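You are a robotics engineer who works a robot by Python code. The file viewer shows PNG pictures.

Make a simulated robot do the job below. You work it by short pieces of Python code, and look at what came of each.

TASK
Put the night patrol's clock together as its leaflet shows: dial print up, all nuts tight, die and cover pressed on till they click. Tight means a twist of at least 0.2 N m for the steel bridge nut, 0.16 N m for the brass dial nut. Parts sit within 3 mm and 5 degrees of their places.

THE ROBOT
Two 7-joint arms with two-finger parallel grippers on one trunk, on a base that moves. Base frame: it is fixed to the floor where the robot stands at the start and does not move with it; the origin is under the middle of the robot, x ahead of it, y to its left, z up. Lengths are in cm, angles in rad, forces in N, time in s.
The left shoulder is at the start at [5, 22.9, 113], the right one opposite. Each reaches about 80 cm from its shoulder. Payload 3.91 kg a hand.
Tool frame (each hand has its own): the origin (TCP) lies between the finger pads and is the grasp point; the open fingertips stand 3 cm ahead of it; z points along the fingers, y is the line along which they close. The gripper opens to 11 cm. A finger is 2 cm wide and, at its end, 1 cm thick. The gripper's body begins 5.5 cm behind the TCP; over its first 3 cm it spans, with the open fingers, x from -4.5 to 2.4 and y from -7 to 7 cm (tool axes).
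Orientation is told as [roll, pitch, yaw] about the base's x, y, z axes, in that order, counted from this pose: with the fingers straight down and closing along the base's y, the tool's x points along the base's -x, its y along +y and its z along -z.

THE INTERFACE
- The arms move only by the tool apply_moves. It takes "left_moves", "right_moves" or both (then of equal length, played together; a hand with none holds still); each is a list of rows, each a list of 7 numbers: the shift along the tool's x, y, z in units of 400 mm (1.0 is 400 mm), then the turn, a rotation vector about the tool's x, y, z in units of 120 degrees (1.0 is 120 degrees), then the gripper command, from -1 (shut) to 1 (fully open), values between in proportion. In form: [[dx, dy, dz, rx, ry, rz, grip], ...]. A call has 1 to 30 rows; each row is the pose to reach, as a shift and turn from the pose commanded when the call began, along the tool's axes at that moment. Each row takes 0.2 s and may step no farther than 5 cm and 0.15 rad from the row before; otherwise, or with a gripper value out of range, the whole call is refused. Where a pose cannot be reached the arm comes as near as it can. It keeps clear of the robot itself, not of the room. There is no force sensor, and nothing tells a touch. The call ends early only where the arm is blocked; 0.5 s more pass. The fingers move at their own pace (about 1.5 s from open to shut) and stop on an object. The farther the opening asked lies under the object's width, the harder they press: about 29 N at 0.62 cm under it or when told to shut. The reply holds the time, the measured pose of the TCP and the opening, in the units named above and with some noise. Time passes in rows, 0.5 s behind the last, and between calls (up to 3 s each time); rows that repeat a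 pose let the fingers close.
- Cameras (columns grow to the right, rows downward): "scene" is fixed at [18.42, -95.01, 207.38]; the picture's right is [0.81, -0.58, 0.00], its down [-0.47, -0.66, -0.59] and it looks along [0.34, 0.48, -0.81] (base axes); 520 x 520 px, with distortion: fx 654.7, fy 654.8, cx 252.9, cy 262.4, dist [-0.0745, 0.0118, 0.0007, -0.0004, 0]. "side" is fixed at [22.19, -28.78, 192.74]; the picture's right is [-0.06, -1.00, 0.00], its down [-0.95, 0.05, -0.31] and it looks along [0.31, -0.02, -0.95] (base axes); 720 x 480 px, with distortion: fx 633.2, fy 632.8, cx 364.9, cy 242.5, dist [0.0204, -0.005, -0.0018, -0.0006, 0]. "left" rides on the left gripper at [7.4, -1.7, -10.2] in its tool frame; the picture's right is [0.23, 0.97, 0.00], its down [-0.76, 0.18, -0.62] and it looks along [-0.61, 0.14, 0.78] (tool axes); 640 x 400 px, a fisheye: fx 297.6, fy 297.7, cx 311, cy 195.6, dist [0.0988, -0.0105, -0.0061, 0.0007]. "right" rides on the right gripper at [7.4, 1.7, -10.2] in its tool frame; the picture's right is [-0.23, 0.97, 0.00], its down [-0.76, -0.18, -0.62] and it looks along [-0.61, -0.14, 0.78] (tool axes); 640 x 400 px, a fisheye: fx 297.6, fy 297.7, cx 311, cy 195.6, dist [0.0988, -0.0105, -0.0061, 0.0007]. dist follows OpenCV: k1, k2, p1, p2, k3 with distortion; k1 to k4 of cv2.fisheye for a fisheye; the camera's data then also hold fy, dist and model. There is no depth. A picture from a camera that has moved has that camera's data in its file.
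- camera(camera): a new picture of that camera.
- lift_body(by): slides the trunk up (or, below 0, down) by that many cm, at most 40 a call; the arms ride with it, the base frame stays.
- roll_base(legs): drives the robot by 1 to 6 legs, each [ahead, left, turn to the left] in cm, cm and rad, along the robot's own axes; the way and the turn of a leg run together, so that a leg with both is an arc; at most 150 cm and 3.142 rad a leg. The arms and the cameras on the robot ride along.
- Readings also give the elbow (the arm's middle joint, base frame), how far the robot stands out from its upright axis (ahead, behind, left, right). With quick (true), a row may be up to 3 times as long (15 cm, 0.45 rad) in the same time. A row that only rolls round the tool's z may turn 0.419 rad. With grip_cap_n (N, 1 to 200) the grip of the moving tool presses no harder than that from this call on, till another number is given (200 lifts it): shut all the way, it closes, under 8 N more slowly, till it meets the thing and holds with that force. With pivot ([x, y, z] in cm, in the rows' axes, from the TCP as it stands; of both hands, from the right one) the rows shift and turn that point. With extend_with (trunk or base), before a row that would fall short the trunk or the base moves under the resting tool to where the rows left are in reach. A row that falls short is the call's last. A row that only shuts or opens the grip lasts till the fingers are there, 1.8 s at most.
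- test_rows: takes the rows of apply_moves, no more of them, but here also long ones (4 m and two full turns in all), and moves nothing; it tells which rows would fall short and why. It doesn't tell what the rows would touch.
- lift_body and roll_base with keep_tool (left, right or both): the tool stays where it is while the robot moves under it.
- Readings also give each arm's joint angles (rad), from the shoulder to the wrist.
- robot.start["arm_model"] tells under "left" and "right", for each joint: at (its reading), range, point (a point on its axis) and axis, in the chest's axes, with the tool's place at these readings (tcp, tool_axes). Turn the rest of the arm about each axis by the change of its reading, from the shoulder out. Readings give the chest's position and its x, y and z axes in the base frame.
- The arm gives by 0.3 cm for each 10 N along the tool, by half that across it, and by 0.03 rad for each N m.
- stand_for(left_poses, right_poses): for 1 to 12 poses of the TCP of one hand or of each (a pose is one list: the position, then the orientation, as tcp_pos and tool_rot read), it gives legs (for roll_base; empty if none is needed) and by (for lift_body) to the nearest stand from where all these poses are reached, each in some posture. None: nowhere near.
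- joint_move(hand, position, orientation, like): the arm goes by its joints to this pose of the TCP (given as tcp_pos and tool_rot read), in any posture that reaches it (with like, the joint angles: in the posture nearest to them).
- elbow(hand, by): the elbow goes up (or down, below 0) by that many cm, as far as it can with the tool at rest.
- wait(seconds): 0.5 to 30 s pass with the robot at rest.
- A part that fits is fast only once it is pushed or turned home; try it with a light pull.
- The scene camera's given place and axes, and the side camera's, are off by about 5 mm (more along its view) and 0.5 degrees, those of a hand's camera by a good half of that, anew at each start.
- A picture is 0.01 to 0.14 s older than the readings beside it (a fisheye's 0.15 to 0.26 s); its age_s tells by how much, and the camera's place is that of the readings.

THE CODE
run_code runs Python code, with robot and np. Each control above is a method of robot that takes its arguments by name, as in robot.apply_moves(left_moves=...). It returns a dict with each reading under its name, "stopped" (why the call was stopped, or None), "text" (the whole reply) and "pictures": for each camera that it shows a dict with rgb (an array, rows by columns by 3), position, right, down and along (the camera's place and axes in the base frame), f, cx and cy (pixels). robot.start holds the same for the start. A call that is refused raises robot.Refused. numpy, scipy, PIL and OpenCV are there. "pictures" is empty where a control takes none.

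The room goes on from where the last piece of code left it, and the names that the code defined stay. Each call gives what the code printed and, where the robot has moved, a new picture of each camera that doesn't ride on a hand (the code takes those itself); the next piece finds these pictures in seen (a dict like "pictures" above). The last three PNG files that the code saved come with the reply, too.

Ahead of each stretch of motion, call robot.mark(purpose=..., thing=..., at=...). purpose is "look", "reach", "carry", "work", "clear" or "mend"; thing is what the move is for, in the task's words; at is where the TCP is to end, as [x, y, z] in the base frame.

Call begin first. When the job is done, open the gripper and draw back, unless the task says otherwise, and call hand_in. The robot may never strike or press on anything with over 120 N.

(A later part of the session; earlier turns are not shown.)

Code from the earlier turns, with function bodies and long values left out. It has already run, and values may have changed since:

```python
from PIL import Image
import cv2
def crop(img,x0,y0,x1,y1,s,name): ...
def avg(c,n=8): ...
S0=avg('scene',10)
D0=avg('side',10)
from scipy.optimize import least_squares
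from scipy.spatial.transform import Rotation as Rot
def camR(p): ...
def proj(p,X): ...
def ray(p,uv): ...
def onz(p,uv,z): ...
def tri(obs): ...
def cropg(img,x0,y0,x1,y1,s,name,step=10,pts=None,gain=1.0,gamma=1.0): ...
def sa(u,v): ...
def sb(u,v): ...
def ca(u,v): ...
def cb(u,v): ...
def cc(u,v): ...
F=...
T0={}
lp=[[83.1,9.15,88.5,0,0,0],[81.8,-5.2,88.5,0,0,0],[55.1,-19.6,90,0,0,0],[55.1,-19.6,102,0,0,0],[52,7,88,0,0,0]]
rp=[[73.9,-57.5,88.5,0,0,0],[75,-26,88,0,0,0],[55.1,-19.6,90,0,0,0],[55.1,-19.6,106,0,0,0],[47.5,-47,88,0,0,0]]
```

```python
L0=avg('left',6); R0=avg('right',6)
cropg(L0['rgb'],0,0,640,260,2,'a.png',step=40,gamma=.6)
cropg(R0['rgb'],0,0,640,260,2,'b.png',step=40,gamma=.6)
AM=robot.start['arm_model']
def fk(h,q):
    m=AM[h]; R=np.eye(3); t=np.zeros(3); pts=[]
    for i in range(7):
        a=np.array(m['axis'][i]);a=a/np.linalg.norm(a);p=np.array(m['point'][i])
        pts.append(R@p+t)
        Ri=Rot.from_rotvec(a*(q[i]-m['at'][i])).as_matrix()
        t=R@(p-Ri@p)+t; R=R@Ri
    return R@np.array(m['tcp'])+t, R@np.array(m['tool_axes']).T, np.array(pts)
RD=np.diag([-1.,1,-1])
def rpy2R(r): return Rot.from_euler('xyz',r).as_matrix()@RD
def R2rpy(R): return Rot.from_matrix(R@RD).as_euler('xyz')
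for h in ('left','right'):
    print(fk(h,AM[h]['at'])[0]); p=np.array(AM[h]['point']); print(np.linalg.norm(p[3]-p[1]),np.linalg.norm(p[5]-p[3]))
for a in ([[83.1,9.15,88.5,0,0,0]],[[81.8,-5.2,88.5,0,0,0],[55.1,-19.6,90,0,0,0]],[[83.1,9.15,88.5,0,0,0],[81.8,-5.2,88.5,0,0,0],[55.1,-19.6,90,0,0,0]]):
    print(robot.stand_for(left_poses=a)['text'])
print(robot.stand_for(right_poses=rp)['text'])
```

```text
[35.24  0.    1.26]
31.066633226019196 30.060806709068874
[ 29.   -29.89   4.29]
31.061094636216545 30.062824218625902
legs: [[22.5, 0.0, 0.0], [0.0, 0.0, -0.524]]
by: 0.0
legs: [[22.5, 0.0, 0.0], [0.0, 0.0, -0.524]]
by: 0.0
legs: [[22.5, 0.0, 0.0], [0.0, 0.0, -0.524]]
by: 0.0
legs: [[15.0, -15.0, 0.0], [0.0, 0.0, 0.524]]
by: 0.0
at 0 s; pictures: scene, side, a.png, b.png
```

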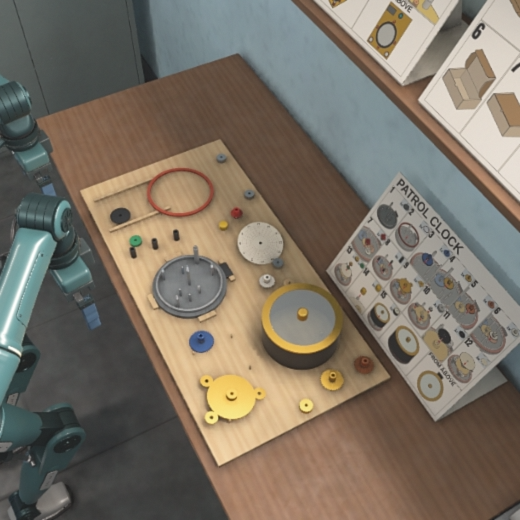

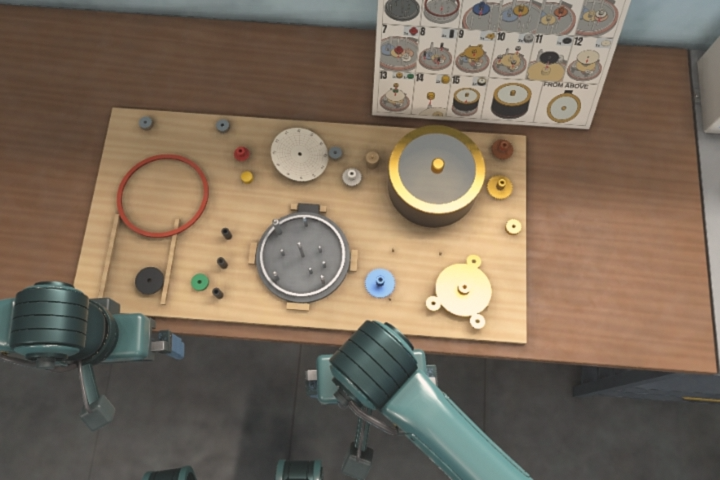

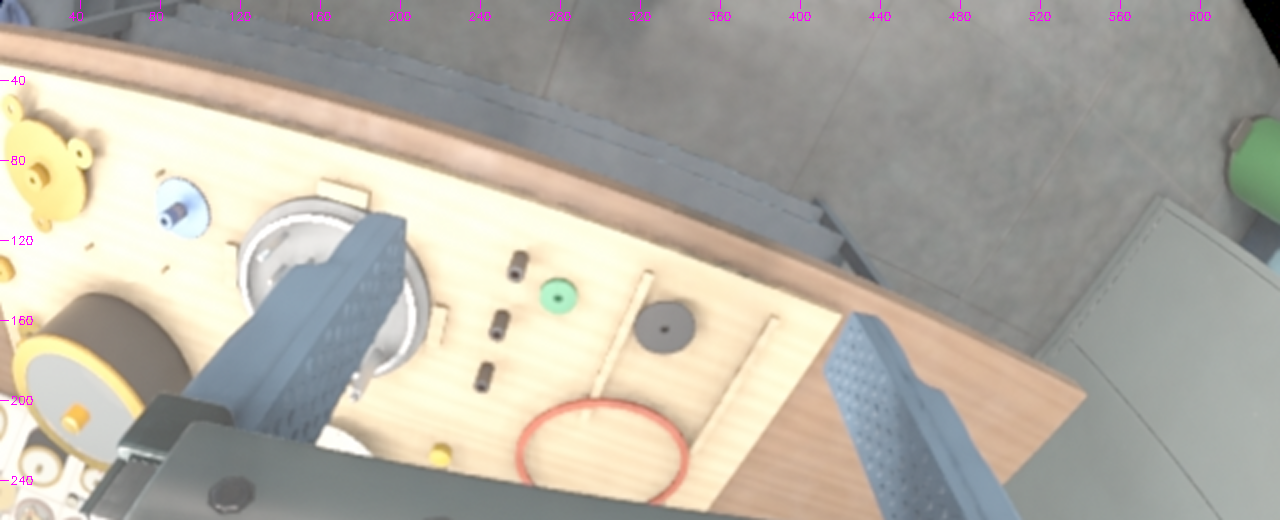

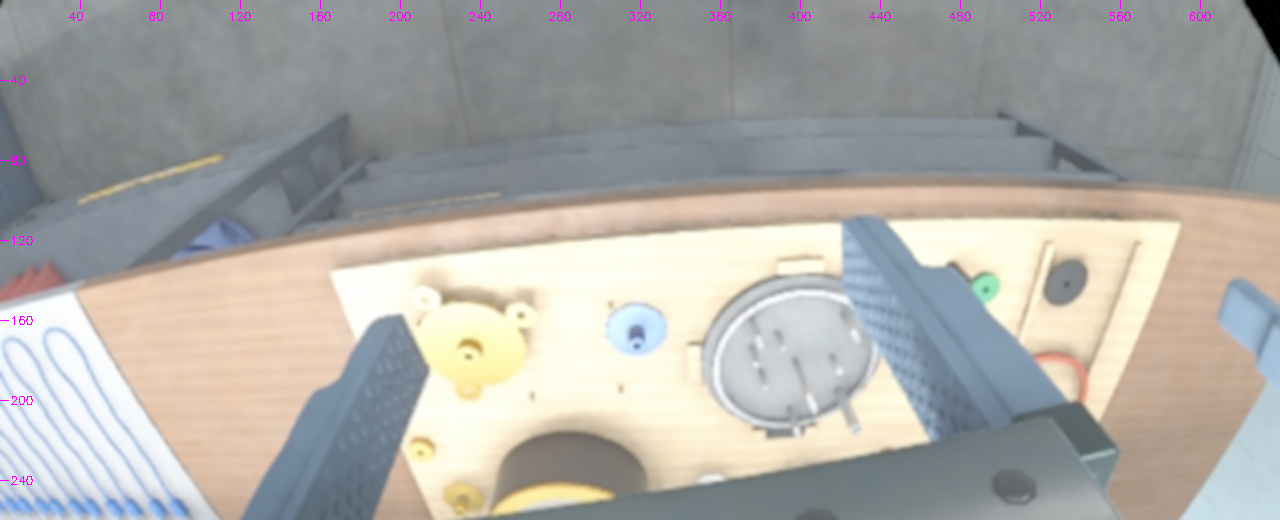

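```python
print(tri([(L0,np.array((410,100.))),(R0,np.array((501,57.)))]))
print(tri([(L0,np.array((421,119.))),(R0,np.array((528,70.)))]))
print(tri([(L0,np.array((93,2.))),(R0,np.array((186,78.)))]))
print(tri([(L0,np.array((420,157.))),(R0,np.array((590,111.)))]))
print('floor',onz(R0,[[501,57],[186,78],[172,57]],0))
for z in (20,30,40,50): print(z,onz(R0,[[350,71],[350,91]],z))
def ik(h,pos,R,q0,w=0.02):
    rg=np.array(AM[h]['range']); q0=np.clip(q0,rg[:,0]+.021,rg[:,1]-.021)
    def f(q):
        p,Rq,_=fk(h,q); return np.r_[p-pos,20*Rot.from_matrix(Rq@R.T).as_rotvec(),w*(q-q0)]
    s=least_squares(f,q0,bounds=(rg[:,0]+.02,rg[:,1]-.02)); return s.x,np.linalg.norm(s.fun[:6])
def tochest(X,R,st):
    Rz=Rot.from_euler('z',st[2]).as_matrix()
    return Rz.T@(np.array(X)-np.array([st[0],st[1],st[3]])),Rz.T@R
for st in [(20,-15,-.133,113),(21,-15,-.133,113),(22,-15,-.133,113),(19,-14,-.133,113)]:
    print(st)
    for h,k in [('left','nut1'),('left','nut2'),('left','red'),('left','arbor'),('left','black'),('left','sp3'),('right','copper'),('right','nut3'),('right','dial'),('right','arbor'),('right','blue'),('right','bridge')]:
        X=T0[k].copy();X[2]=88.5
        p,R=tochest(X,rpy2R([0,0,-.133]),st); q,e=ik(h,p,R,np.array(AM[h]['at']))
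        sh=np.array([5,22.9 if h=='left' else -22.9,0]); print('  ',h,k,round(np.linalg.norm(p+[0,0,19]-sh),1),q,round(e,2))
```

```text
(array([63.036, 52.369, -3.166]), [[-0.7, 1.1], [0.2, -1.2]])
(array([60.616, 47.45 , 25.112]), [[-0.1, 0.3], [0.0, -0.3]])
(array([ 42.375, -86.57 ,   7.366]), [[0.4, -1.6], [0.3, 1.6]])
(array([48.073, 21.635, 82.88 ]), [[-0.4, 0.9], [0.1, -0.8]])
floor [[ 62.595  50.332  -0.   ]
 [ 42.932 -89.965   0.   ]
 [ 32.113 -92.26    0.   ]]
20 [[ 52.674 -20.966  20.   ]
 [ 60.169 -22.258  20.   ]]
30 [[ 49.788 -21.638  30.   ]
 [ 56.586 -22.81   30.   ]]
40 [[ 46.902 -22.31   40.   ]
 [ 53.003 -23.362  40.   ]]
50 [[ 44.016 -22.982  50.   ]
 [ 49.42  -23.914  50.   ]]
(20, -15, -0.133, 113)
   left nut1 55.4 [ 1.471  0.663 -1.574  1.002 -1.602  1.475 -2.801] 0.0
   left nut2 55.5 [ 1.482  0.4   -1.594  0.998 -1.608  1.478 -2.541] 0.0
   left red 50.3 [ 1.476  0.467 -1.598  1.34  -1.637  1.484 -2.264] 0.0
   left arbor 38.5 [ 1.454  0.296 -1.633  1.912 -1.708  1.518 -1.519] 0.0
   left black 24.7 [ 1.42   1.308 -1.652  2.44  -1.77   1.456 -1.997] 0.0
   left sp3 24.8 [ 1.393  0.804 -1.634  2.437 -1.796  1.542 -1.502] 0.0
   right copper 55.7 [-1.132  2.546  0.506  1.21  -0.857  0.953 -2.931] 2.69
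   right nut3 54.7 [-1.132  2.546  0.911  1.782 -1.306  0.762 -2.124] 13.06
   right dial 56.4 [-1.132  2.546  0.956  1.861 -1.346  0.701 -2.02 ] 16.73
   right arbor 38.5 [-1.132  2.546  0.998  2.222 -1.482  0.832 -1.632] 9.67
   right blue 28.7 [-1.106  2.546  0.857  2.295 -1.551  0.998 -1.587] 0.0
   right bridge 27.7 [-0.762  2.071  0.408  2.332 -1.585  1.029 -2.092] 0.0
(21, -15, -0.133, 113)
   left nut1 54.4 [ 1.469  0.7   -1.573  1.076 -1.607  1.474 -2.764] 0.0
   left nut2 54.5 [ 1.481  0.432 -1.593  1.071 -1.614  1.479 -2.5  ] 0.0
   left red 49.4 [ 1.474  0.486 -1.598  1.393 -1.642  1.485 -2.231] 0.0
   left arbor 37.8 [ 1.452  0.292 -1.635  1.941 -1.713  1.521 -1.486] 0.0
   left black 23.8 [ 1.417  1.323 -1.658  2.474 -1.781  1.455 -1.977] 0.0
   left sp3 24.0 [ 1.388  0.797 -1.638  2.467 -1.806  1.548 -1.465] 0.0
   right copper 54.8 [-1.132  2.546  0.5    1.216 -0.854  0.966 -2.931] 2.01
   right nut3 53.7 [-1.132  2.546  0.913  1.797 -1.311  0.772 -2.108] 12.53
   right dial 55.4 [-1.132  2.546  0.958  1.875 -1.351  0.709 -2.005] 16.24
   right arbor 37.7 [-1.132  2.546  1.     2.244 -1.491  0.837 -1.608] 9.47
   right blue 27.7 [-1.093  2.546  0.844  2.331 -1.568  0.988 -1.553] 0.0
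   right bridge 26.8 [-0.741  2.035  0.389  2.366 -1.611  1.05  -2.08 ] 0.0
(22, -15, -0.133, 113)
   left nut1 53.4 [ 1.467  0.734 -1.573  1.145 -1.612  1.474 -2.729] 0.0
   left nut2 53.5 [ 1.479  0.461 -1.593  1.138 -1.619  1.479 -2.461] 0.0
   left red 48.4 [ 1.473  0.504 -1.598  1.444 -1.647  1.486 -2.198] 0.0
   left arbor 37.1 [ 1.449  0.287 -1.637  1.969 -1.717  1.524 -1.452] 0.0
   left black 22.8 [ 1.396  1.332 -1.644  2.493 -1.78   1.461 -1.967] 0.32
   left sp3 23.2 [ 1.372  0.788 -1.633  2.493 -1.815  1.561 -1.431] 0.06
   right copper 53.8 [-1.132  2.546  0.494  1.223 -0.851  0.979 -2.93 ] 1.33
   right nut3 52.8 [-1.132  2.546  0.915  1.813 -1.317  0.781 -2.092] 12.02
   right dial 54.5 [-1.132  2.546  0.96   1.891 -1.356  0.717 -1.989] 15.77
   right arbor 36.8 [-1.132  2.546  1.002  2.266 -1.5    0.84  -1.583] 9.3
   right blue 26.8 [-1.082  2.546  0.832  2.366 -1.587  0.98  -1.518] 0.0
   right bridge 25.9 [-0.717  1.997  0.368  2.399 -1.638  1.074 -2.07 ] 0.0
(19, -14, -0.133, 113)
   left nut1 56.4 [ 1.474  0.606 -1.576  0.923 -1.598  1.475 -2.823] 0.0
   left nut2 56.7 [ 1.484  0.338 -1.596  0.899 -1.601  1.477 -2.578] 0.0
   left red 51.6 [ 1.479  0.418 -1.6    1.265 -1.631  1.482 -2.291] 0.0
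   left arbor 39.9 [ 1.459  0.267 -1.633  1.852 -1.7    1.513 -1.549] 0.0
   left black 25.7 [ 1.42   1.253 -1.642  2.404 -1.762  1.462 -1.979] 0.0
   left sp3 26.2 [ 1.4    0.767 -1.63   2.389 -1.785  1.54  -1.513] 0.0
   right copper 57.0 [-1.132  2.546  0.491  1.184 -0.836  0.939 -2.964] 3.39
   right nut3 55.5 [-1.132  2.546  0.902  1.754 -1.294  0.762 -2.156] 13.07
   right dial 57.0 [-1.132  2.546  0.947  1.835 -1.336  0.703 -2.049] 16.63
   right arbor 38.9 [-1.132  2.546  0.989  2.194 -1.471  0.841 -1.665] 9.19
   right blue 29.5 [-1.065  2.546  0.803  2.266 -1.517  0.961 -1.652] 0.0
   right bridge 29.0 [-0.758  2.073  0.4    2.286 -1.557  1.024 -2.147] 0.0
at 0 s; pictures: none, as the robot has not moved
```

```python
robot.mark(purpose='reach',thing='red gasket ring, stand at the bench',at=[53.7,-19.6,114.3])
r=robot.roll_base(legs=[[19.6,-13.6,-0.134]])
print(r['text'])
def shot(c,n=6):
    ims=[];ps=[]
    for i in range(n):
        r=robot.camera(camera=c);p=r['pictures'][c]; ims.append(p['rgb'].astype(np.float32)); ps.append(p)
    q=dict(p); q['rgb']=np.clip(np.mean(ims,0),0,255).round().astype(np.uint8)
    for k in('position','right','down','along'): q[k]=np.mean([x[k] for x in ps],0)
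    q['sd']=np.std([x['position'] for x in ps],0); q['r']=r; q['cam']=c
    return q
L1=shot('left');R1=shot('right')
print(L1['position'],L1['sd'],R1['position'],R1['sd']); print(L1['r']['text'])
cropg(L1['rgb'],0,0,640,300,2,'a.png',step=40)
cropg(R1['rgb'],0,0,640,300,2,'b.png',step=40)
```

```text
time_s: 1.9
left_tcp_pos: [53.28, -19.59, 114.29]
left_tool_rot: [0.001, 0.0, -0.139]
left_opening: 10.99
left_joint angles: [1.878, 0.232, -1.248, 1.712, -1.199, 1.901, -1.55]
left_elbow: [55.89, 8.5, 122.92]
right_tcp_pos: [43.02, -48.28, 117.34]
right_tool_rot: [0.001, -0.001, -0.139]
right_opening: 10.98
right_joint angles: [0.0, 2.107, 0.602, 2.087, -0.803, 1.742, -2.386]
right_elbow: [18.54, -64.08, 130.0]
trunk travel left (down, up): [-35.0, 15.3]
robot x, y, heading: [18.48, -14.72, -0.136]
stands out: [40.9, 29.5, 34.1, 56.3]
chest position: [18.35, -14.61, 112.96]
chest axes: [[0.9904, -0.1386, 0.0005], [0.1386, 0.9904, -0.0005], [-0.0004, 0.0006, 1.0]]
[ 45.64 -20.19 124.48] [0. 0. 0.] [ 36.05 -45.59 127.49] [0. 0. 0.]
taken
at 2 s; pictures: scene, side, a.png, b.png
```

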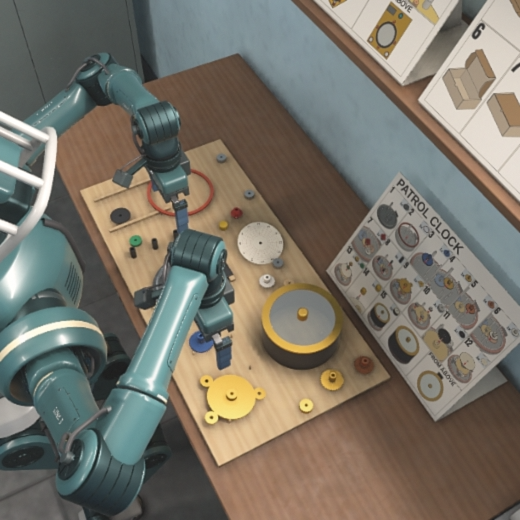

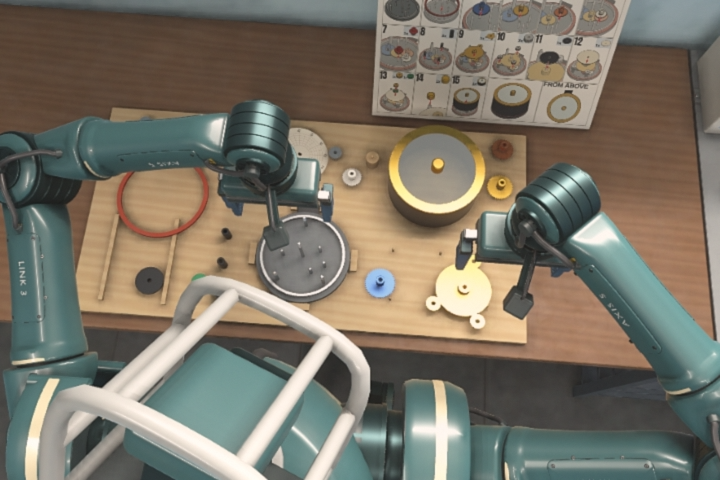

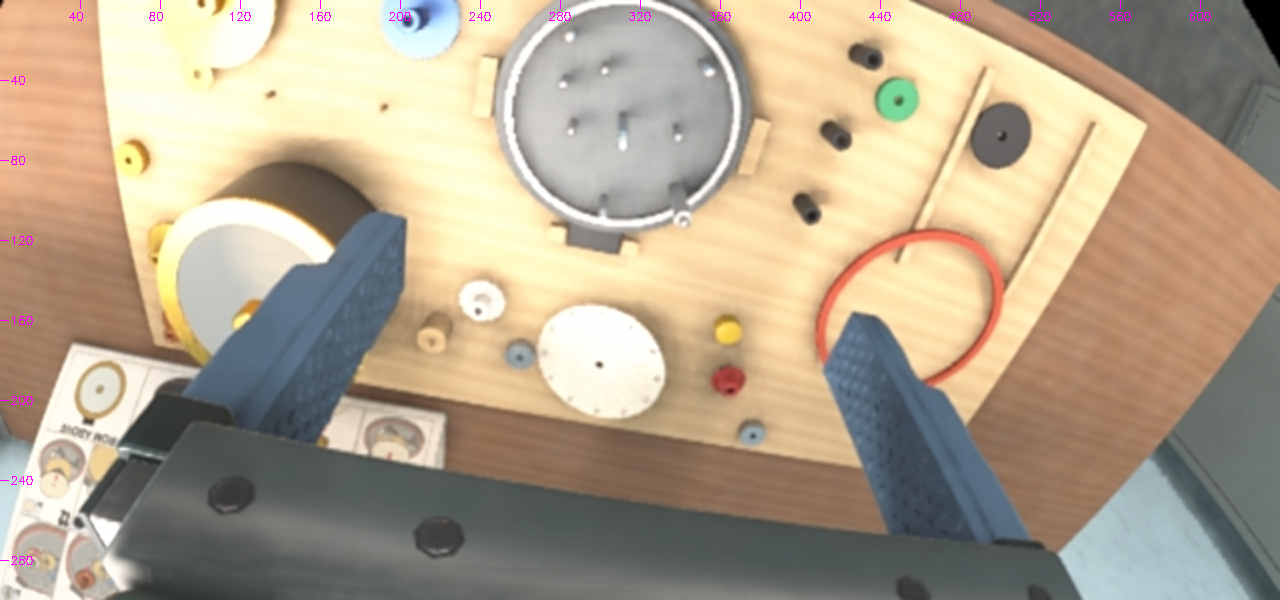

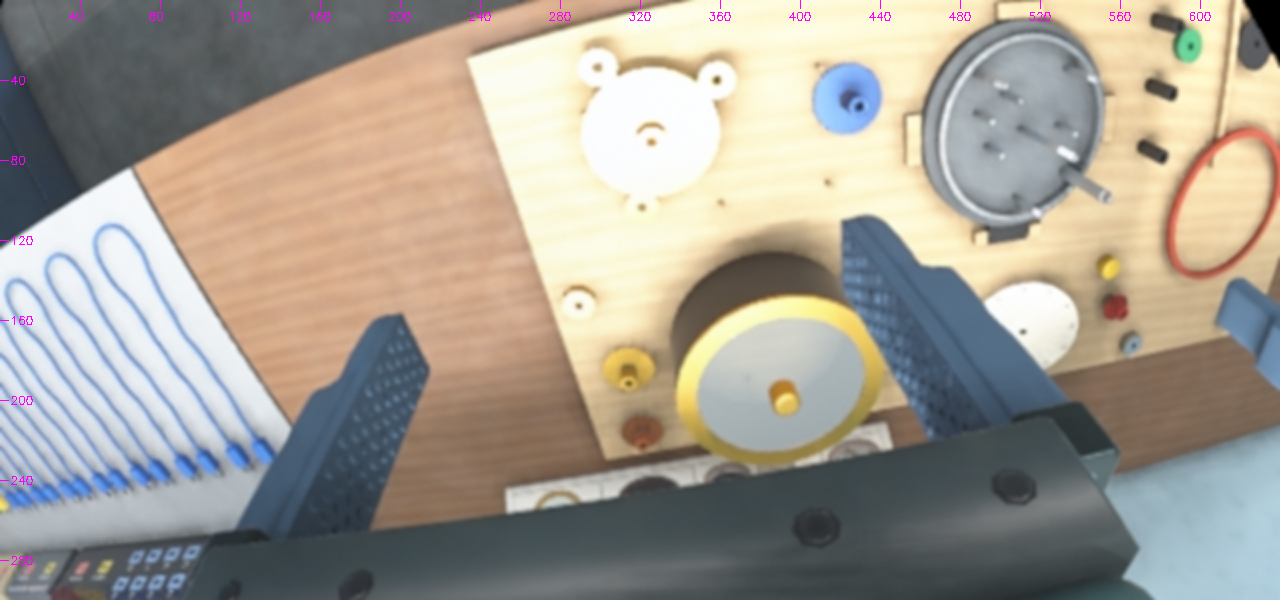

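```python
MN={}
for h,p in (('left',L0),('right',R0)):
    tp,Rt,_=fk(h,AM[h]['at']); tp=tp+np.array(robot.start['chest position'])
    print(h,Rt.T@(p['position']-tp), camR(p)@Rt, (p['position']-np.array(robot.start[h+'_tcp_pos']))@rpy2R(robot.start[h+'_tool_rot']))
print(r['left_tcp_pos'],L1['position'],camR(L1)@rpy2R(r['left_tool_rot']))
print(camR(R1)@rpy2R(r['right_tool_rot']))
def mountcam(p,t,R):
    q=dict(p);q['position']=np.array(t,float);q['right'],q['down'],q['along']=R;return q
pts=np.array([[sx,sy*5.495,3] for sy in(-1,1) for sx in(-1,1)]+[[sx,sy*6.495,3] for sy in(-1,1) for sx in(-1,1)])
out=[]
for h,p,p1,s in (('left',L0,L1,-1),('right',R0,R1,1)):
    Rt=fk(h,AM[h]['at'])[1]
    c=mountcam(p,[7.4,1.7*s,-10.2],camR(p)@Rt); uv=proj(c,pts); print(uv)
    if h=='left': out+=[cropg(p1['rgb'],160,95,220,160,10,None,pts=uv,gamma=.7),cropg(p1['rgb'],400,140,460,205,10,None,pts=uv,gamma=.7)]
    else: out+=[cropg(p1['rgb'],170,140,230,205,10,None,pts=uv,gamma=.7),cropg(p1['rgb'],410,95,470,160,10,None,pts=uv,gamma=.7)]
Image.fromarray(np.vstack([np.hstack(out[:2]),np.hstack(out[2:])])).save('a.png')
```

```text
left [  7.393  -1.737 -10.149] [[ 0.227  0.974  0.001]
 [-0.762  0.178 -0.623]
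 [-0.607  0.14   0.782]] [  7.48  -1.67 -10.2 ]
right [  7.296   1.697 -10.144] [[-0.228  0.974 -0.001]
 [-0.762 -0.179 -0.623]
 [-0.607 -0.142  0.782]] [  7.292   1.652 -10.272]
[53.28, -19.59, 114.29] [ 45.64 -20.19 124.48] [[ 0.226  0.974  0.001]
 [-0.762  0.177 -0.623]
 [-0.607  0.141  0.782]]
[[-0.228  0.974  0.002]
 [-0.761 -0.177 -0.624]
 [-0.608 -0.144  0.781]]
[[203.512 147.385]
 [204.789 112.224]
 [401.627 185.851]
 [416.258 156.413]
 [185.227 144.148]
 [185.21  108.939]
 [417.079 189.111]
 [432.372 160.437]]
[[220.731 186.127]
 [206.067 156.715]
 [418.791 147.391]
 [417.46  112.227]
 [205.287 189.406]
 [189.962 160.758]
 [437.076 144.126]
 [437.038 108.911]]
at 2 s; pictures: a.png
```

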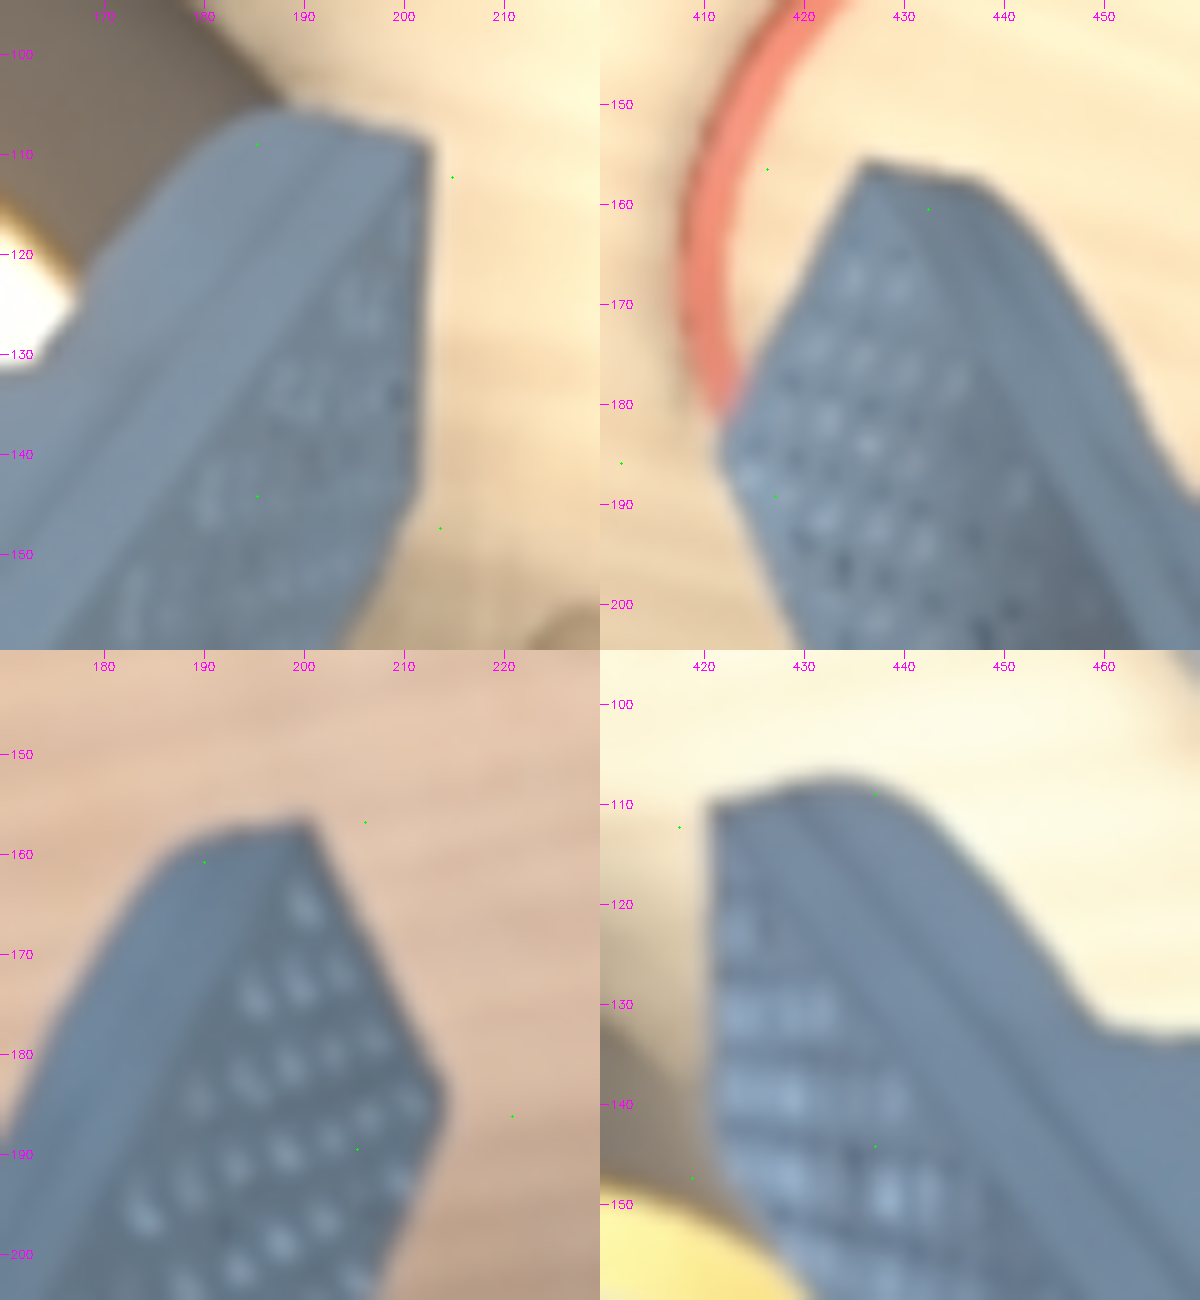

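```python
from scipy.spatial.transform import Slerp
CMD={h:[np.array(r[h+'_tcp_pos'],float),rpy2R(r[h+'_tool_rot']),11.0] for h in('left','right')}
LAST=r; LOG=[]
def Y(yaw): return rpy2R([0,0,yaw])
def g2(o): return float(np.clip(o/5.5-1,-1,1))
def plan(h,wps,acc=1.6,blend=3.0,w=0.14):
    """wps: (pos,R|None,open|None,vmax cm/row). returns list of (pos,R,open)"""
    P=[CMD[h][0]];Rs=[CMD[h][1]];O=[CMD[h][2]];V=[]
    for p,R,o,v in wps:
        P.append(np.array(p,float));Rs.append(Rs[-1] if R is None else R);O.append(O[-1] if o is None else o);V.append(v)
    P=np.array(P);n=len(V);Ls=np.linalg.norm(np.diff(P,axis=0),axis=1)
    N=200;s=np.linspace(0,n,n*N+1);idx=np.minimum(s.astype(int),n-1);fr=s-idx
    X=P[idx]+(P[idx+1]-P[idx])*fr[:,None]
    for k in range(1,n):
        if min(Ls[k-1],Ls[k])<1e-3: continue
        b=min(blend,.45*Ls[k-1],.45*Ls[k]);f0=b/Ls[k-1];f1=b/Ls[k]
        A=P[k]+(P[k-1]-P[k])*f0;B=P[k]+(P[k+1]-P[k])*f1
        m=(s>=k-f0)&(s<=k+f1);t=np.where(s[m]<k,.5*(s[m]-(k-f0))/f0,.5+.5*(s[m]-k)/f1)[:,None]
        X[m]=(1-t)**2*A+2*t*(1-t)*P[k]+t**2*B
    RR=Slerp(np.arange(n+1),Rot.from_matrix(np.array(Rs)))(s);OO=np.interp(s,np.arange(n+1),O)
    dl=np.linalg.norm(np.diff(X,axis=0),axis=1);da=(RR[:-1].inv()*RR[1:]).magnitude()
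    ds=np.maximum(np.maximum(dl,da*4.5/w*0.999),1e-6)
    dtmin=np.maximum(dl/np.array(V)[idx[:-1]],da/w);vm=np.minimum(ds/np.maximum(dtmin,1e-9),4.5)
    v=np.r_[0,np.minimum(vm[:-1],vm[1:]),0]
    for i in range(1,len(v)): v[i]=min(v[i],np.sqrt(v[i-1]**2+2*acc*ds[i-1]))
    for i in range(len(v)-2,-1,-1): v[i]=min(v[i],np.sqrt(v[i+1]**2+2*acc*ds[i]))
    t=np.r_[0,np.cumsum(2*ds/(v[:-1]+v[1:]))];K=max(1,int(np.ceil(t[-1])))
    ss=np.interp(np.arange(1,K+1)*t[-1]/K,t,s)
    RK=Slerp(np.arange(n+1),Rot.from_matrix(np.array(Rs)))(np.clip(ss,0,n)).as_matrix()
    return [(np.array([np.interp(a,s,X[:,j]) for j in range(3)]),RK[i],float(np.interp(a,s,OO))) for i,a in enumerate(ss)]
def torows(h,seq):
    p0,R0,_=CMD[h]
    return [list(map(float,np.r_[R0.T@(p-p0)/40,Rot.from_matrix(R0.T@R).as_rotvec()/(2*np.pi/3),g2(o)])) for p,R,o in seq]
def report(r,hs):
    for h in hs:
        m=np.array(r[h+'_tcp_pos']);dR=Rot.from_matrix(rpy2R(r[h+'_tool_rot'])@CMD[h][1].T).as_rotvec()
        print(f"{h} t={r['time_s']} tcp={m} rot={r[h+'_tool_rot']} d={m-CMD[h][0]} dR={dR} open={r[h+'_opening']} q={r[h+'_joint angles']} chest={r['chest position']}")
    if r['stopped']: print('STOPPED',r['stopped'],r['text'])
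def run(left=None,right=None,quiet=False,**kw):
    global LAST
    seqs={h:list(s) for h,s in(('left',left),('right',right)) if s}
    n=max(len(s) for s in seqs.values())
    for s in seqs.values(): s+= [s[-1]]*(n-len(s))
    for i in range(0,n,30):
        a={h+'_moves':torows(h,s[i:i+30]) for h,s in seqs.items()}
        r=robot.apply_moves(**a,**kw);LAST=r
        for h,s in seqs.items():
            CMD[h]=list(s[i:i+30][-1]); LOG.append((h,CMD[h][0].copy(),CMD[h][1].copy(),{k:v for k,v in r.items() if k!='pictures'}))
        if r['stopped']:
            report(r,seqs)
            for h in seqs: CMD[h][0]=np.array(r[h+'_tcp_pos']);CMD[h][1]=rpy2R(r[h+'_tool_rot'])
            raise RuntimeError('stopped')
    if not quiet: print('rows',n); report(r,seqs)
    return r
def test(h,seq):
    k=max(1,int(np.ceil(len(seq)/30)));s=seq[k-1::k][:29]+[seq[-1]]
    t=robot.test_rows(**{h+'_moves':torows(h,s)});print('test',len(seq),t['text']);return t
YB=-0.135
seq=plan('left',[([52.5,-16,99.5],Y(YB),11,4)])
test('left',seq)
robot.mark(purpose='reach',thing='red gasket ring',at=[52.5,-16,99.5])
r=run(left=seq); print(r['text']); print(r['pictures'].keys())
L2=shot('left'); print(L2['position'])
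cropg(L2['rgb'],150,0,450,250,4,'a.png',step=20)
cropg(L2['rgb'],0,0,640,300,2,'b.png',step=40)
```

```text
test 7 every row is in reach
rows 7
left t=3.7 tcp=[ 52.67 -15.99  99.29] rot=[0.001, 0.0, -0.138] d=[ 0.17  0.01 -0.21] dR=[ 0.001 -0.    -0.003] open=10.99 q=[1.728, 0.415, -1.55, 2.042, -1.403, 1.58, -1.511] chest=[18.51, -14.77, 113.19]
time_s: 3.7
left_tcp_pos: [52.67, -15.99, 99.29]
left_tool_rot: [0.001, 0.0, -0.138]
left_opening: 10.99
left_joint angles: [1.728, 0.415, -1.55, 2.042, -1.403, 1.58, -1.511]
left_elbow: [56.59, 13.67, 117.67]
right_tcp_pos: [43.18, -48.4, 117.27]
right_tool_rot: [0.001, -0.001, -0.139]
right_opening: 10.98
right_joint angles: [-0.002, 2.105, 0.6, 2.089, -0.805, 1.738, -2.384]
right_elbow: [18.43, -64.27, 129.93]
left joints allow a turn about the tool's z of: [1.396, -5.411]
trunk travel left (down, up): [-35.0, 15.3]
robot x, y, heading: [18.61, -14.59, -0.135]
stands out: [39.9, 29.5, 38.9, 56.4]
chest position: [18.51, -14.77, 113.19]
chest axes: [[0.9903, -0.1388, 0.0], [0.1388, 0.9903, 0.0], [0.0, 0.0, 1.0]]
dict_keys([])
[ 45.08 -16.63 109.58]
at 4 s; pictures: scene, side, a.png, b.png
```

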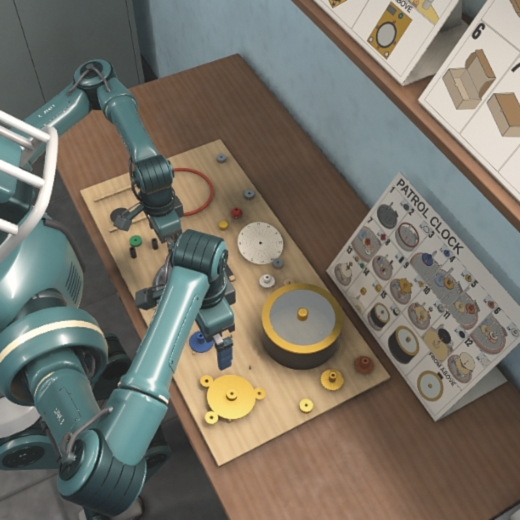

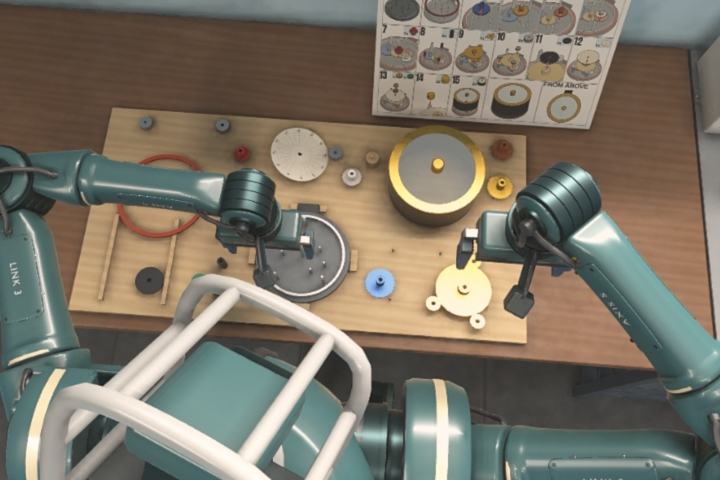

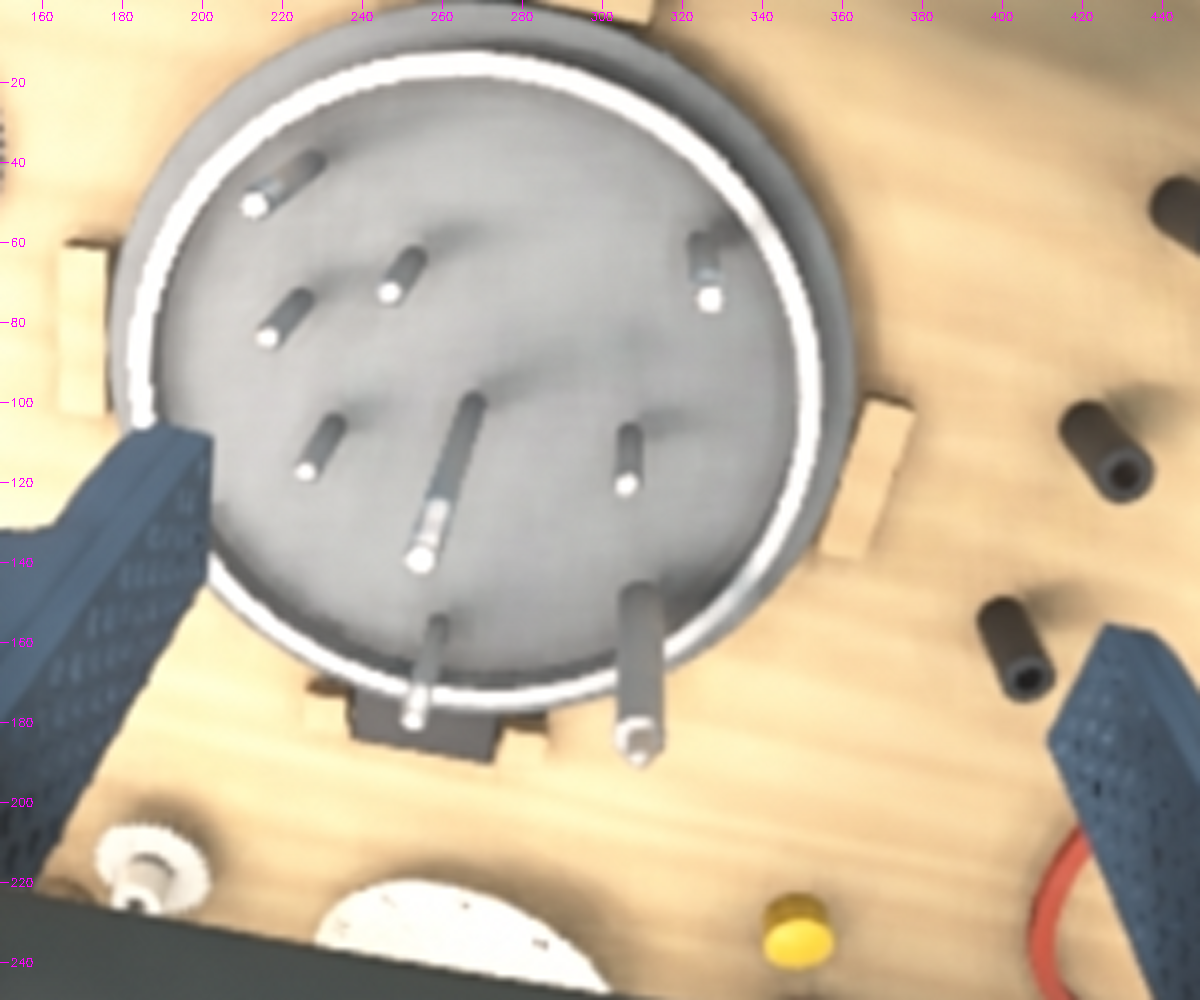

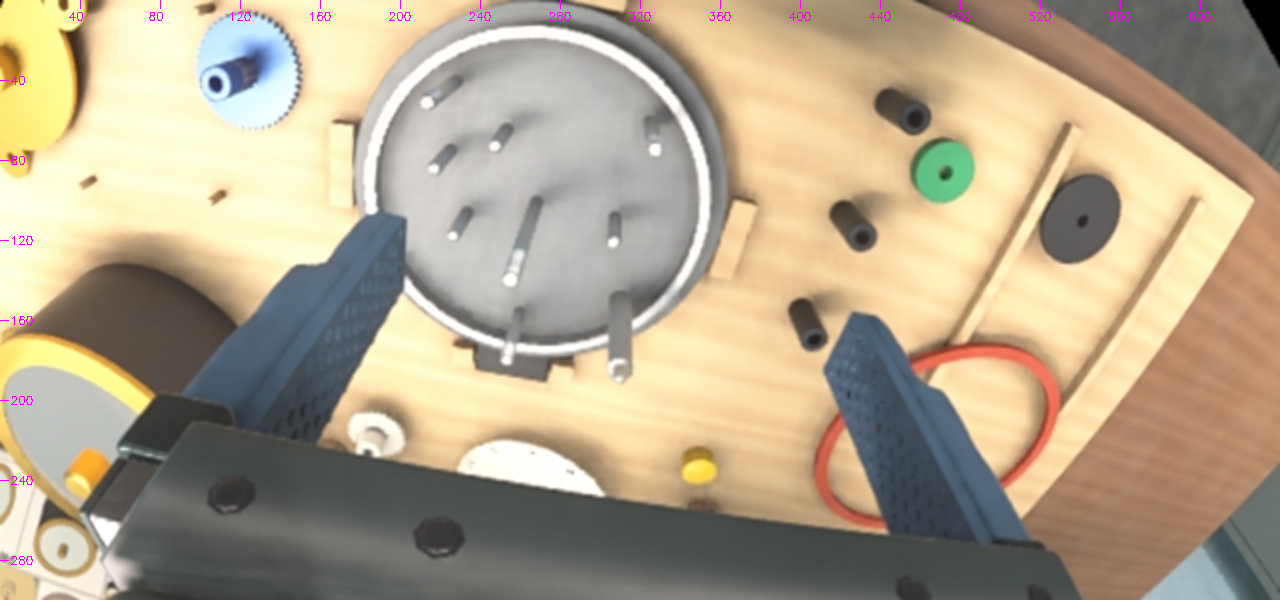

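```python
from scipy.ndimage import map_coordinates,gaussian_filter
for p,c in((S0,'scene'),(D0,'side'),(L0,'left'),(R0,'right')): p['cam']=c
CAL={c:np.zeros(6) for c in('scene','side','left','right')}
def corr(p,cal=None,dp=None):
    cal=CAL[p['cam']] if cal is None else cal
    R=camR(p);q=dict(p);q['position']=p['position']+R.T@cal[:3];Rn=Rot.from_rotvec(cal[3:]).as_matrix()@R
    dp=p.get('dp') if dp is None else dp
    if dp is not None: q['position']=q['position']+dp[:3];Rn=Rn@Rot.from_rotvec(dp[3:]).as_matrix().T
    q['right'],q['down'],q['along']=Rn;return q
def blob(img,uv,rad,pol=-1,search=3,ch=None):
    g=img.astype(np.float32);g=(g.mean(2) if ch is None else g@np.array(ch,np.float32))*pol
    H,W=g.shape;u,v=uv
    if not(rad+2<u<W-rad-3 and rad+2<v<H-rad-3): return None
    d=gaussian_filter(g,rad*.6)-gaussian_filter(g,rad*1.3)
    yy,xx=np.mgrid[:H,:W];m=(xx-u)**2+(yy-v)**2<=search**2
    i=np.argmax(np.where(m,d,-1e9));c=np.array([i%W,i//W],float)
    o=np.mgrid[-rad*1.5:rad*1.5:31j,-rad*1.5:rad*1.5:31j];rr=np.hypot(*o)
    for it in range(5):
        a=map_coordinates(g,[c[1]+o[0],c[0]+o[1]],order=3,mode='nearest')
        hi=a[rr<rad*.5].max();lo=np.percentile(a[(rr>rad*1.1)&(rr<rad*1.5)],75)
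        w=np.clip(a-(lo+.35*(hi-lo)),0,None)*(rr<rad*1.4)
        if w.sum()<=0: return None
        c=c+np.array([(w*o[1]).sum(),(w*o[0]).sum()])/w.sum()
    return c
def sheet(items,name,half=12,s=6,cols=8):
    T=[]
    for lab,img,uv,extra in items:
        M=np.array([[s,0,(half-uv[0])*s],[0,s,(half-uv[1])*s]],float)
        a=cv2.warpAffine(img,M,(2*half*s,2*half*s),flags=cv2.INTER_CUBIC)
        cv2.drawMarker(a,(half*s,half*s),(0,255,0),cv2.MARKER_CROSS,5,1)
        if extra is not None:
            for q in np.atleast_2d(extra): cv2.circle(a,(int(round((q[0]-uv[0]+half)*s)),int(round((q[1]-uv[1]+half)*s))),1,(255,0,0),-1)
        cv2.putText(a,lab,(2,12),0,.42,(255,0,255),1);T.append(a)
    while len(T)%cols: T.append(np.zeros_like(T[0]))
    Image.fromarray(np.vstack([np.hstack(T[i:i+cols]) for i in range(0,len(T),cols)])).save(name)
V={'S0':S0,'D0':D0,'L0':L0,'R0':R0,'L1':L1,'R1':R1,'L2':L2}
holes=['nut1','nut2','nut3','red','dial','black','green','sp1','sp2','sp3','white','blue','yellow','copper','bnut','bridge','brA','brB','brC']
vis={'S0':holes,'D0':holes,
'L0':['black','green','sp1','sp2','sp3','blue','bridge','brB','brC'],
'R0':['black','green','blue','bridge','brB','brC','bnut','yellow'],
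'L1':['nut2','nut3','red','dial','black','green','sp1','sp2','sp3','white','blue','brA','bnut'],
'R1':['nut2','dial','black','green','blue','yellow','bnut','bridge','brA','brB','brC'],
'L2':['black','green','sp1','sp2','sp3','blue']}
OBS={};items=[]
for vn,ks in vis.items():
    p=V[vn]
    for k in ks:
        uv=proj(p,T0[k])[0];rad=max(1.6,.3*p['f']/np.linalg.norm(T0[k]-p['position']))
        if vn in('S0','D0'): uv=np.array(F[k][0 if vn=='D0' else 1]);sr=1.5
        else: sr=7 if vn!='L2' else 10
        c=blob(p['rgb'],uv,rad,-1,sr)
        if c is None: continue
        OBS[vn,k]=c
        if vn not in('S0','D0'): items.append((vn+' '+k,p['rgb'],c,uv))
sheet(items,'a.png')
```

```text
at 4 s; pictures: a.png
```

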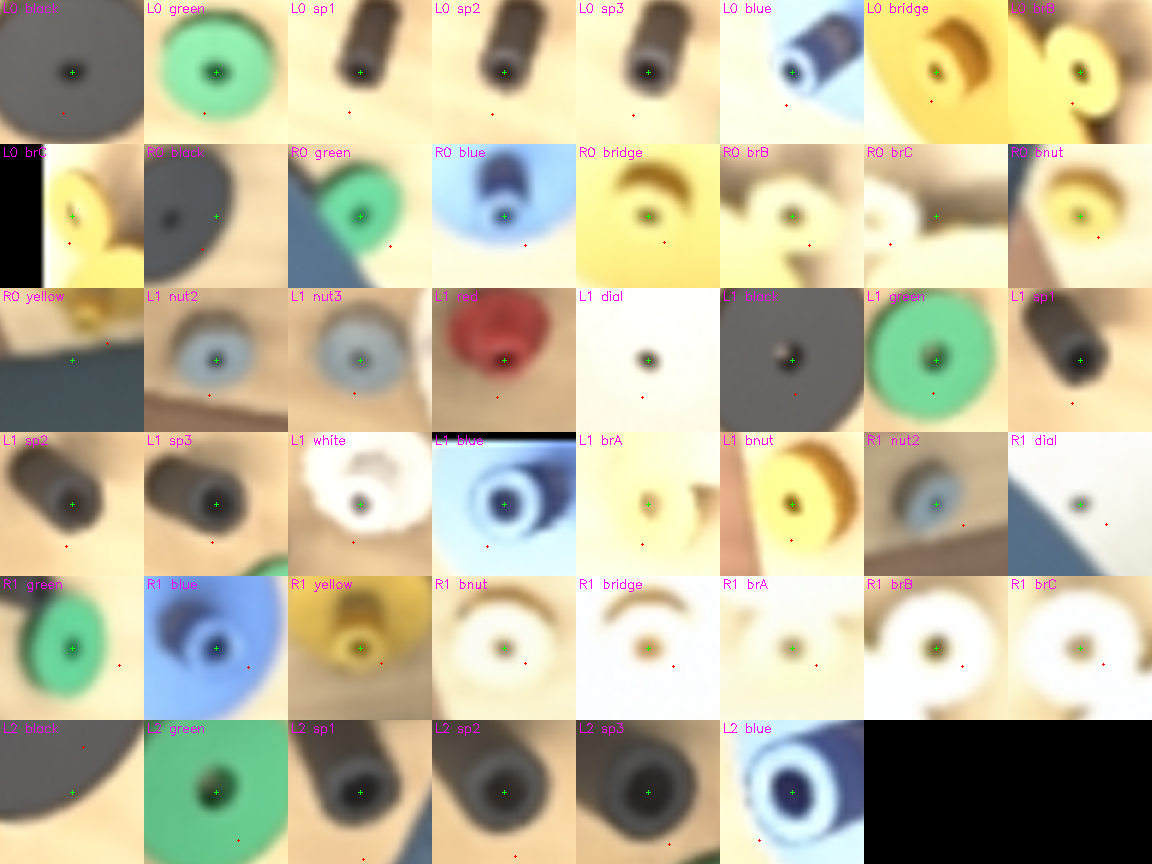

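```python
for k in [('L0','brC'),('R0','black'),('R0','brC'),('R0','yellow'),('L2','black'),('L1','red')]: OBS.pop(k,None)
for k in ['cornerFL','cornerFR','cornerNR']:
    OBS['D0',k]=np.array(F[k][0]);OBS['S0',k]=np.array(F[k][1])
PT={k:v.copy() for k,v in T0.items()}
SIG={}
def BA(verbose=True,extra=None,nex=0,ex0=None):
    global EX
    keys=list(OBS);cnt={}
    for v,k in keys: cnt[k]=cnt.get(k,0)+1
    keys=[x for x in keys if cnt[x[1]]>=2];pk=sorted({k for v,k in keys});vs=sorted({v for v,k in keys});hv=[v for v in vs if V[v]['cam'] in('left','right')]
    cs=list(CAL);x0=np.r_[np.concatenate([CAL[c] for c in cs]),np.concatenate([V[v].get('dp',np.zeros(6)) for v in hv]),np.concatenate([PT[k] for k in pk]),(ex0 if nex else [])]
    byv={v:[k for vv,k in keys if vv==v] for v in vs};pi={k:i for i,k in enumerate(pk)}
    def un(x): return dict(zip(cs,x[:24].reshape(4,6))),dict(zip(hv,x[24:24+6*len(hv)].reshape(-1,6))),x[24+6*len(hv):len(x)-nex].reshape(-1,3)
    def f(x,raw=False):
        cal,dp,X=un(x);res=[]
        for v in vs:
            q=corr(V[v],cal[V[v]['cam']],dp.get(v));e=proj(q,X[[pi[k] for k in byv[v]]])-np.array([OBS[v,k] for k in byv[v]])
            res.append(e if raw else (e/np.array([SIG.get((v,k),.3) for k in byv[v]])[:,None]).ravel())
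        if raw: return res
        res=np.concatenate(res);res=np.sign(res)*np.sqrt(2*4*(np.sqrt(1+res**2/4)-1))
        pr=[cal[c]/(np.array([.5,.5,.8,.009,.009,.009]) if c in('scene','side') else np.array([.25,.25,.3,.005,.005,.005])) for c in cs]
        pr+=[dp[v]/np.array([.06,.06,.06,.0007,.0007,.0007]) for v in hv]
        if extra: pr.append(extra(cal,x[len(x)-nex:]))
        return np.r_[res,np.concatenate(pr)]
    s=least_squares(f,x0,x_scale='jac',method='lm');cal,dp,X=un(s.x);EX=s.x[len(s.x)-nex:]
    C=np.linalg.inv(s.jac.T@s.jac);sd=np.sqrt(np.diag(C));sc,_,sX=un(sd)
    for c in cs: CAL[c]=cal[c].copy()
    for v in hv: V[v]['dp']=dp[v].copy()
    for k in pk: PT[k]=X[pi[k]].copy()
    if verbose:
        for c in cs: print(c,cal[c][:3],cal[c][3:]*1e3,'sd',sc[c][:3],sc[c][3:]*1e3)
        for v,e in zip(vs,f(s.x,True)): print(v,'rms',np.sqrt((e**2).mean()).round(2),dp[v][:3] if v in dp else '',[(k,x.round(1).tolist()) for k,x in zip(byv[v],e) if np.hypot(*x)>.9])
        if verbose>1:
            for k in pk: print(k,PT[k],sX[pi[k]],cnt[k])
        if nex: print('EX',EX,sd[-nex:])
BA(2)
pins=['arbor','pilF','pilL','pilR','p1','p2','p3','p4']
def l2(u,v): return np.array((150+(u+.5)/4-.5,(v+.5)/4-.5))
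man={'arbor':l2(421,559),'pilF':l2(413,719),'pilL':l2(709,299),'pilR':l2(254,204),'p1':l2(626,484),'p2':l2(305,471),'p3':l2(267,337),'p4':l2(388,292)}
items=[]
for k in pins:
    OBS['L2',k]=blob(L2['rgb'],man[k],3,1,1.5)
    X,_=tri([(corr(L2),OBS['L2',k]),(corr(D0),np.array(F[k][0])),(corr(S0),np.array(F[k][1]))]);PT[k]=X;print(k,X,_)
for vn in('L2','L1','R1','R0','D0','S0'):
    for k in pins: items.append((vn+k,V[vn]['rgb'],proj(corr(V[vn]),PT[k])[0],None))
sheet(items,'a.png',half=9,s=9)
```

```text
scene [-0.221  0.074  0.491] [ 3.641 -0.407  5.126] sd [0.34  0.362 0.357] [2.787 2.589 2.37 ]
side [-0.276  0.301  0.069] [ 0.951 -3.002 -0.423] sd [0.321 0.333 0.253] [3.178 3.017 2.187]
left [-0.143  0.126  0.19 ] [ 3.865 -2.153  1.272] sd [0.188 0.184 0.212] [2.658 2.403 2.133]
right [ 0.108  0.149 -0.028] [-0.473 -5.888  0.576] sd [0.171 0.18  0.2  ] [2.943 2.518 2.319]
D0 rms 0.1  []
L0 rms 0.11 [-0.049  0.073 -0.046] []
L1 rms 0.1 [ 0.133 -0.107 -0.075] []
L2 rms 0.11 [-0.084  0.021  0.119] []
R0 rms 0.15 [0.022 0.018 0.016] []
R1 rms 0.12 [-0.017 -0.011 -0.01 ] []
S0 rms 0.09  []
black [52.036  7.334 84.757] [0.251 0.241 0.261] 4
blue [ 49.372 -32.993  86.346] [0.213 0.194 0.231] 7
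bnut [ 58.282 -57.75   84.752] [0.228 0.206 0.263] 5
brA [ 52.314 -49.978  84.175] [0.219 0.198 0.259] 4
brB [ 44.92  -41.92   85.147] [0.209 0.191 0.245] 5
brC [ 41.318 -49.154  85.347] [0.206 0.189 0.285] 3
bridge [ 47.343 -47.513  85.9  ] [0.211 0.192 0.25 ] 5
copper [ 73.716 -57.665  86.426] [0.265 0.224 0.303] 2
cornerFL [87.248 16.166 83.678] [0.368 0.34  0.416] 2
cornerFR [ 76.684 -62.754  83.814] [0.278 0.234 0.319] 2
cornerNR [ 37.388 -57.512  83.424] [0.209 0.195 0.302] 2
dial [ 74.604 -19.674  85.265] [0.268 0.229 0.271] 4
green [51.337 -1.347 84.48 ] [0.238 0.226 0.241] 7
nut1 [83.014  9.34  84.967] [0.336 0.306 0.378] 2
nut2 [81.696 -5.133 84.827] [0.298 0.258 0.293] 4
nut3 [ 74.792 -26.249  84.798] [0.268 0.225 0.28 ] 3
red [75.267 -8.864 86.52 ] [0.286 0.25  0.322] 2
sp1 [59.71  -6.192 86.561] [0.244 0.225 0.245] 5
sp2 [54.296 -5.472 86.524] [0.236 0.222 0.242] 5
sp3 [48.859 -4.748 86.525] [0.23  0.219 0.238] 5
white [ 69.581 -29.11   86.47 ] [0.252 0.216 0.268] 3
yellow [ 66.228 -56.306  86.434] [0.247 0.212 0.281] 3
arbor [ 54.982 -19.633  91.783] [[0.1, -0.4], [0.1, 0.2], [0.2, -0.2]]
pilF [ 60.668 -20.385  88.332] [[-0.1, -0.4], [0.0, -0.0], [0.0, -0.1]]
pilL [ 51.12  -15.008  88.254] [[-0.0, -0.5], [-0.0, -0.0], [0.1, -0.1]]
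pilR [ 49.861 -23.056  88.794] [[-0.2, 0.2], [-0.1, -0.2], [-0.2, 0.2]]
p1 [ 55.411 -16.176  87.178] [[-0.1, -0.7], [-0.1, -0.3], [-0.1, -0.0]]
p2 [ 55.556 -22.761  87.321] [[-0.2, -0.4], [-0.1, -0.5], [-0.2, 0.2]]
p3 [ 52.77  -23.391  87.246] [[-0.1, -0.2], [-0.1, -0.2], [-0.1, 0.1]]
p4 [ 51.755 -20.983  87.221] [[-0.2, -0.3], [-0.2, -0.4], [-0.1, 0.1]]
at 4 s; pictures: a.png
```

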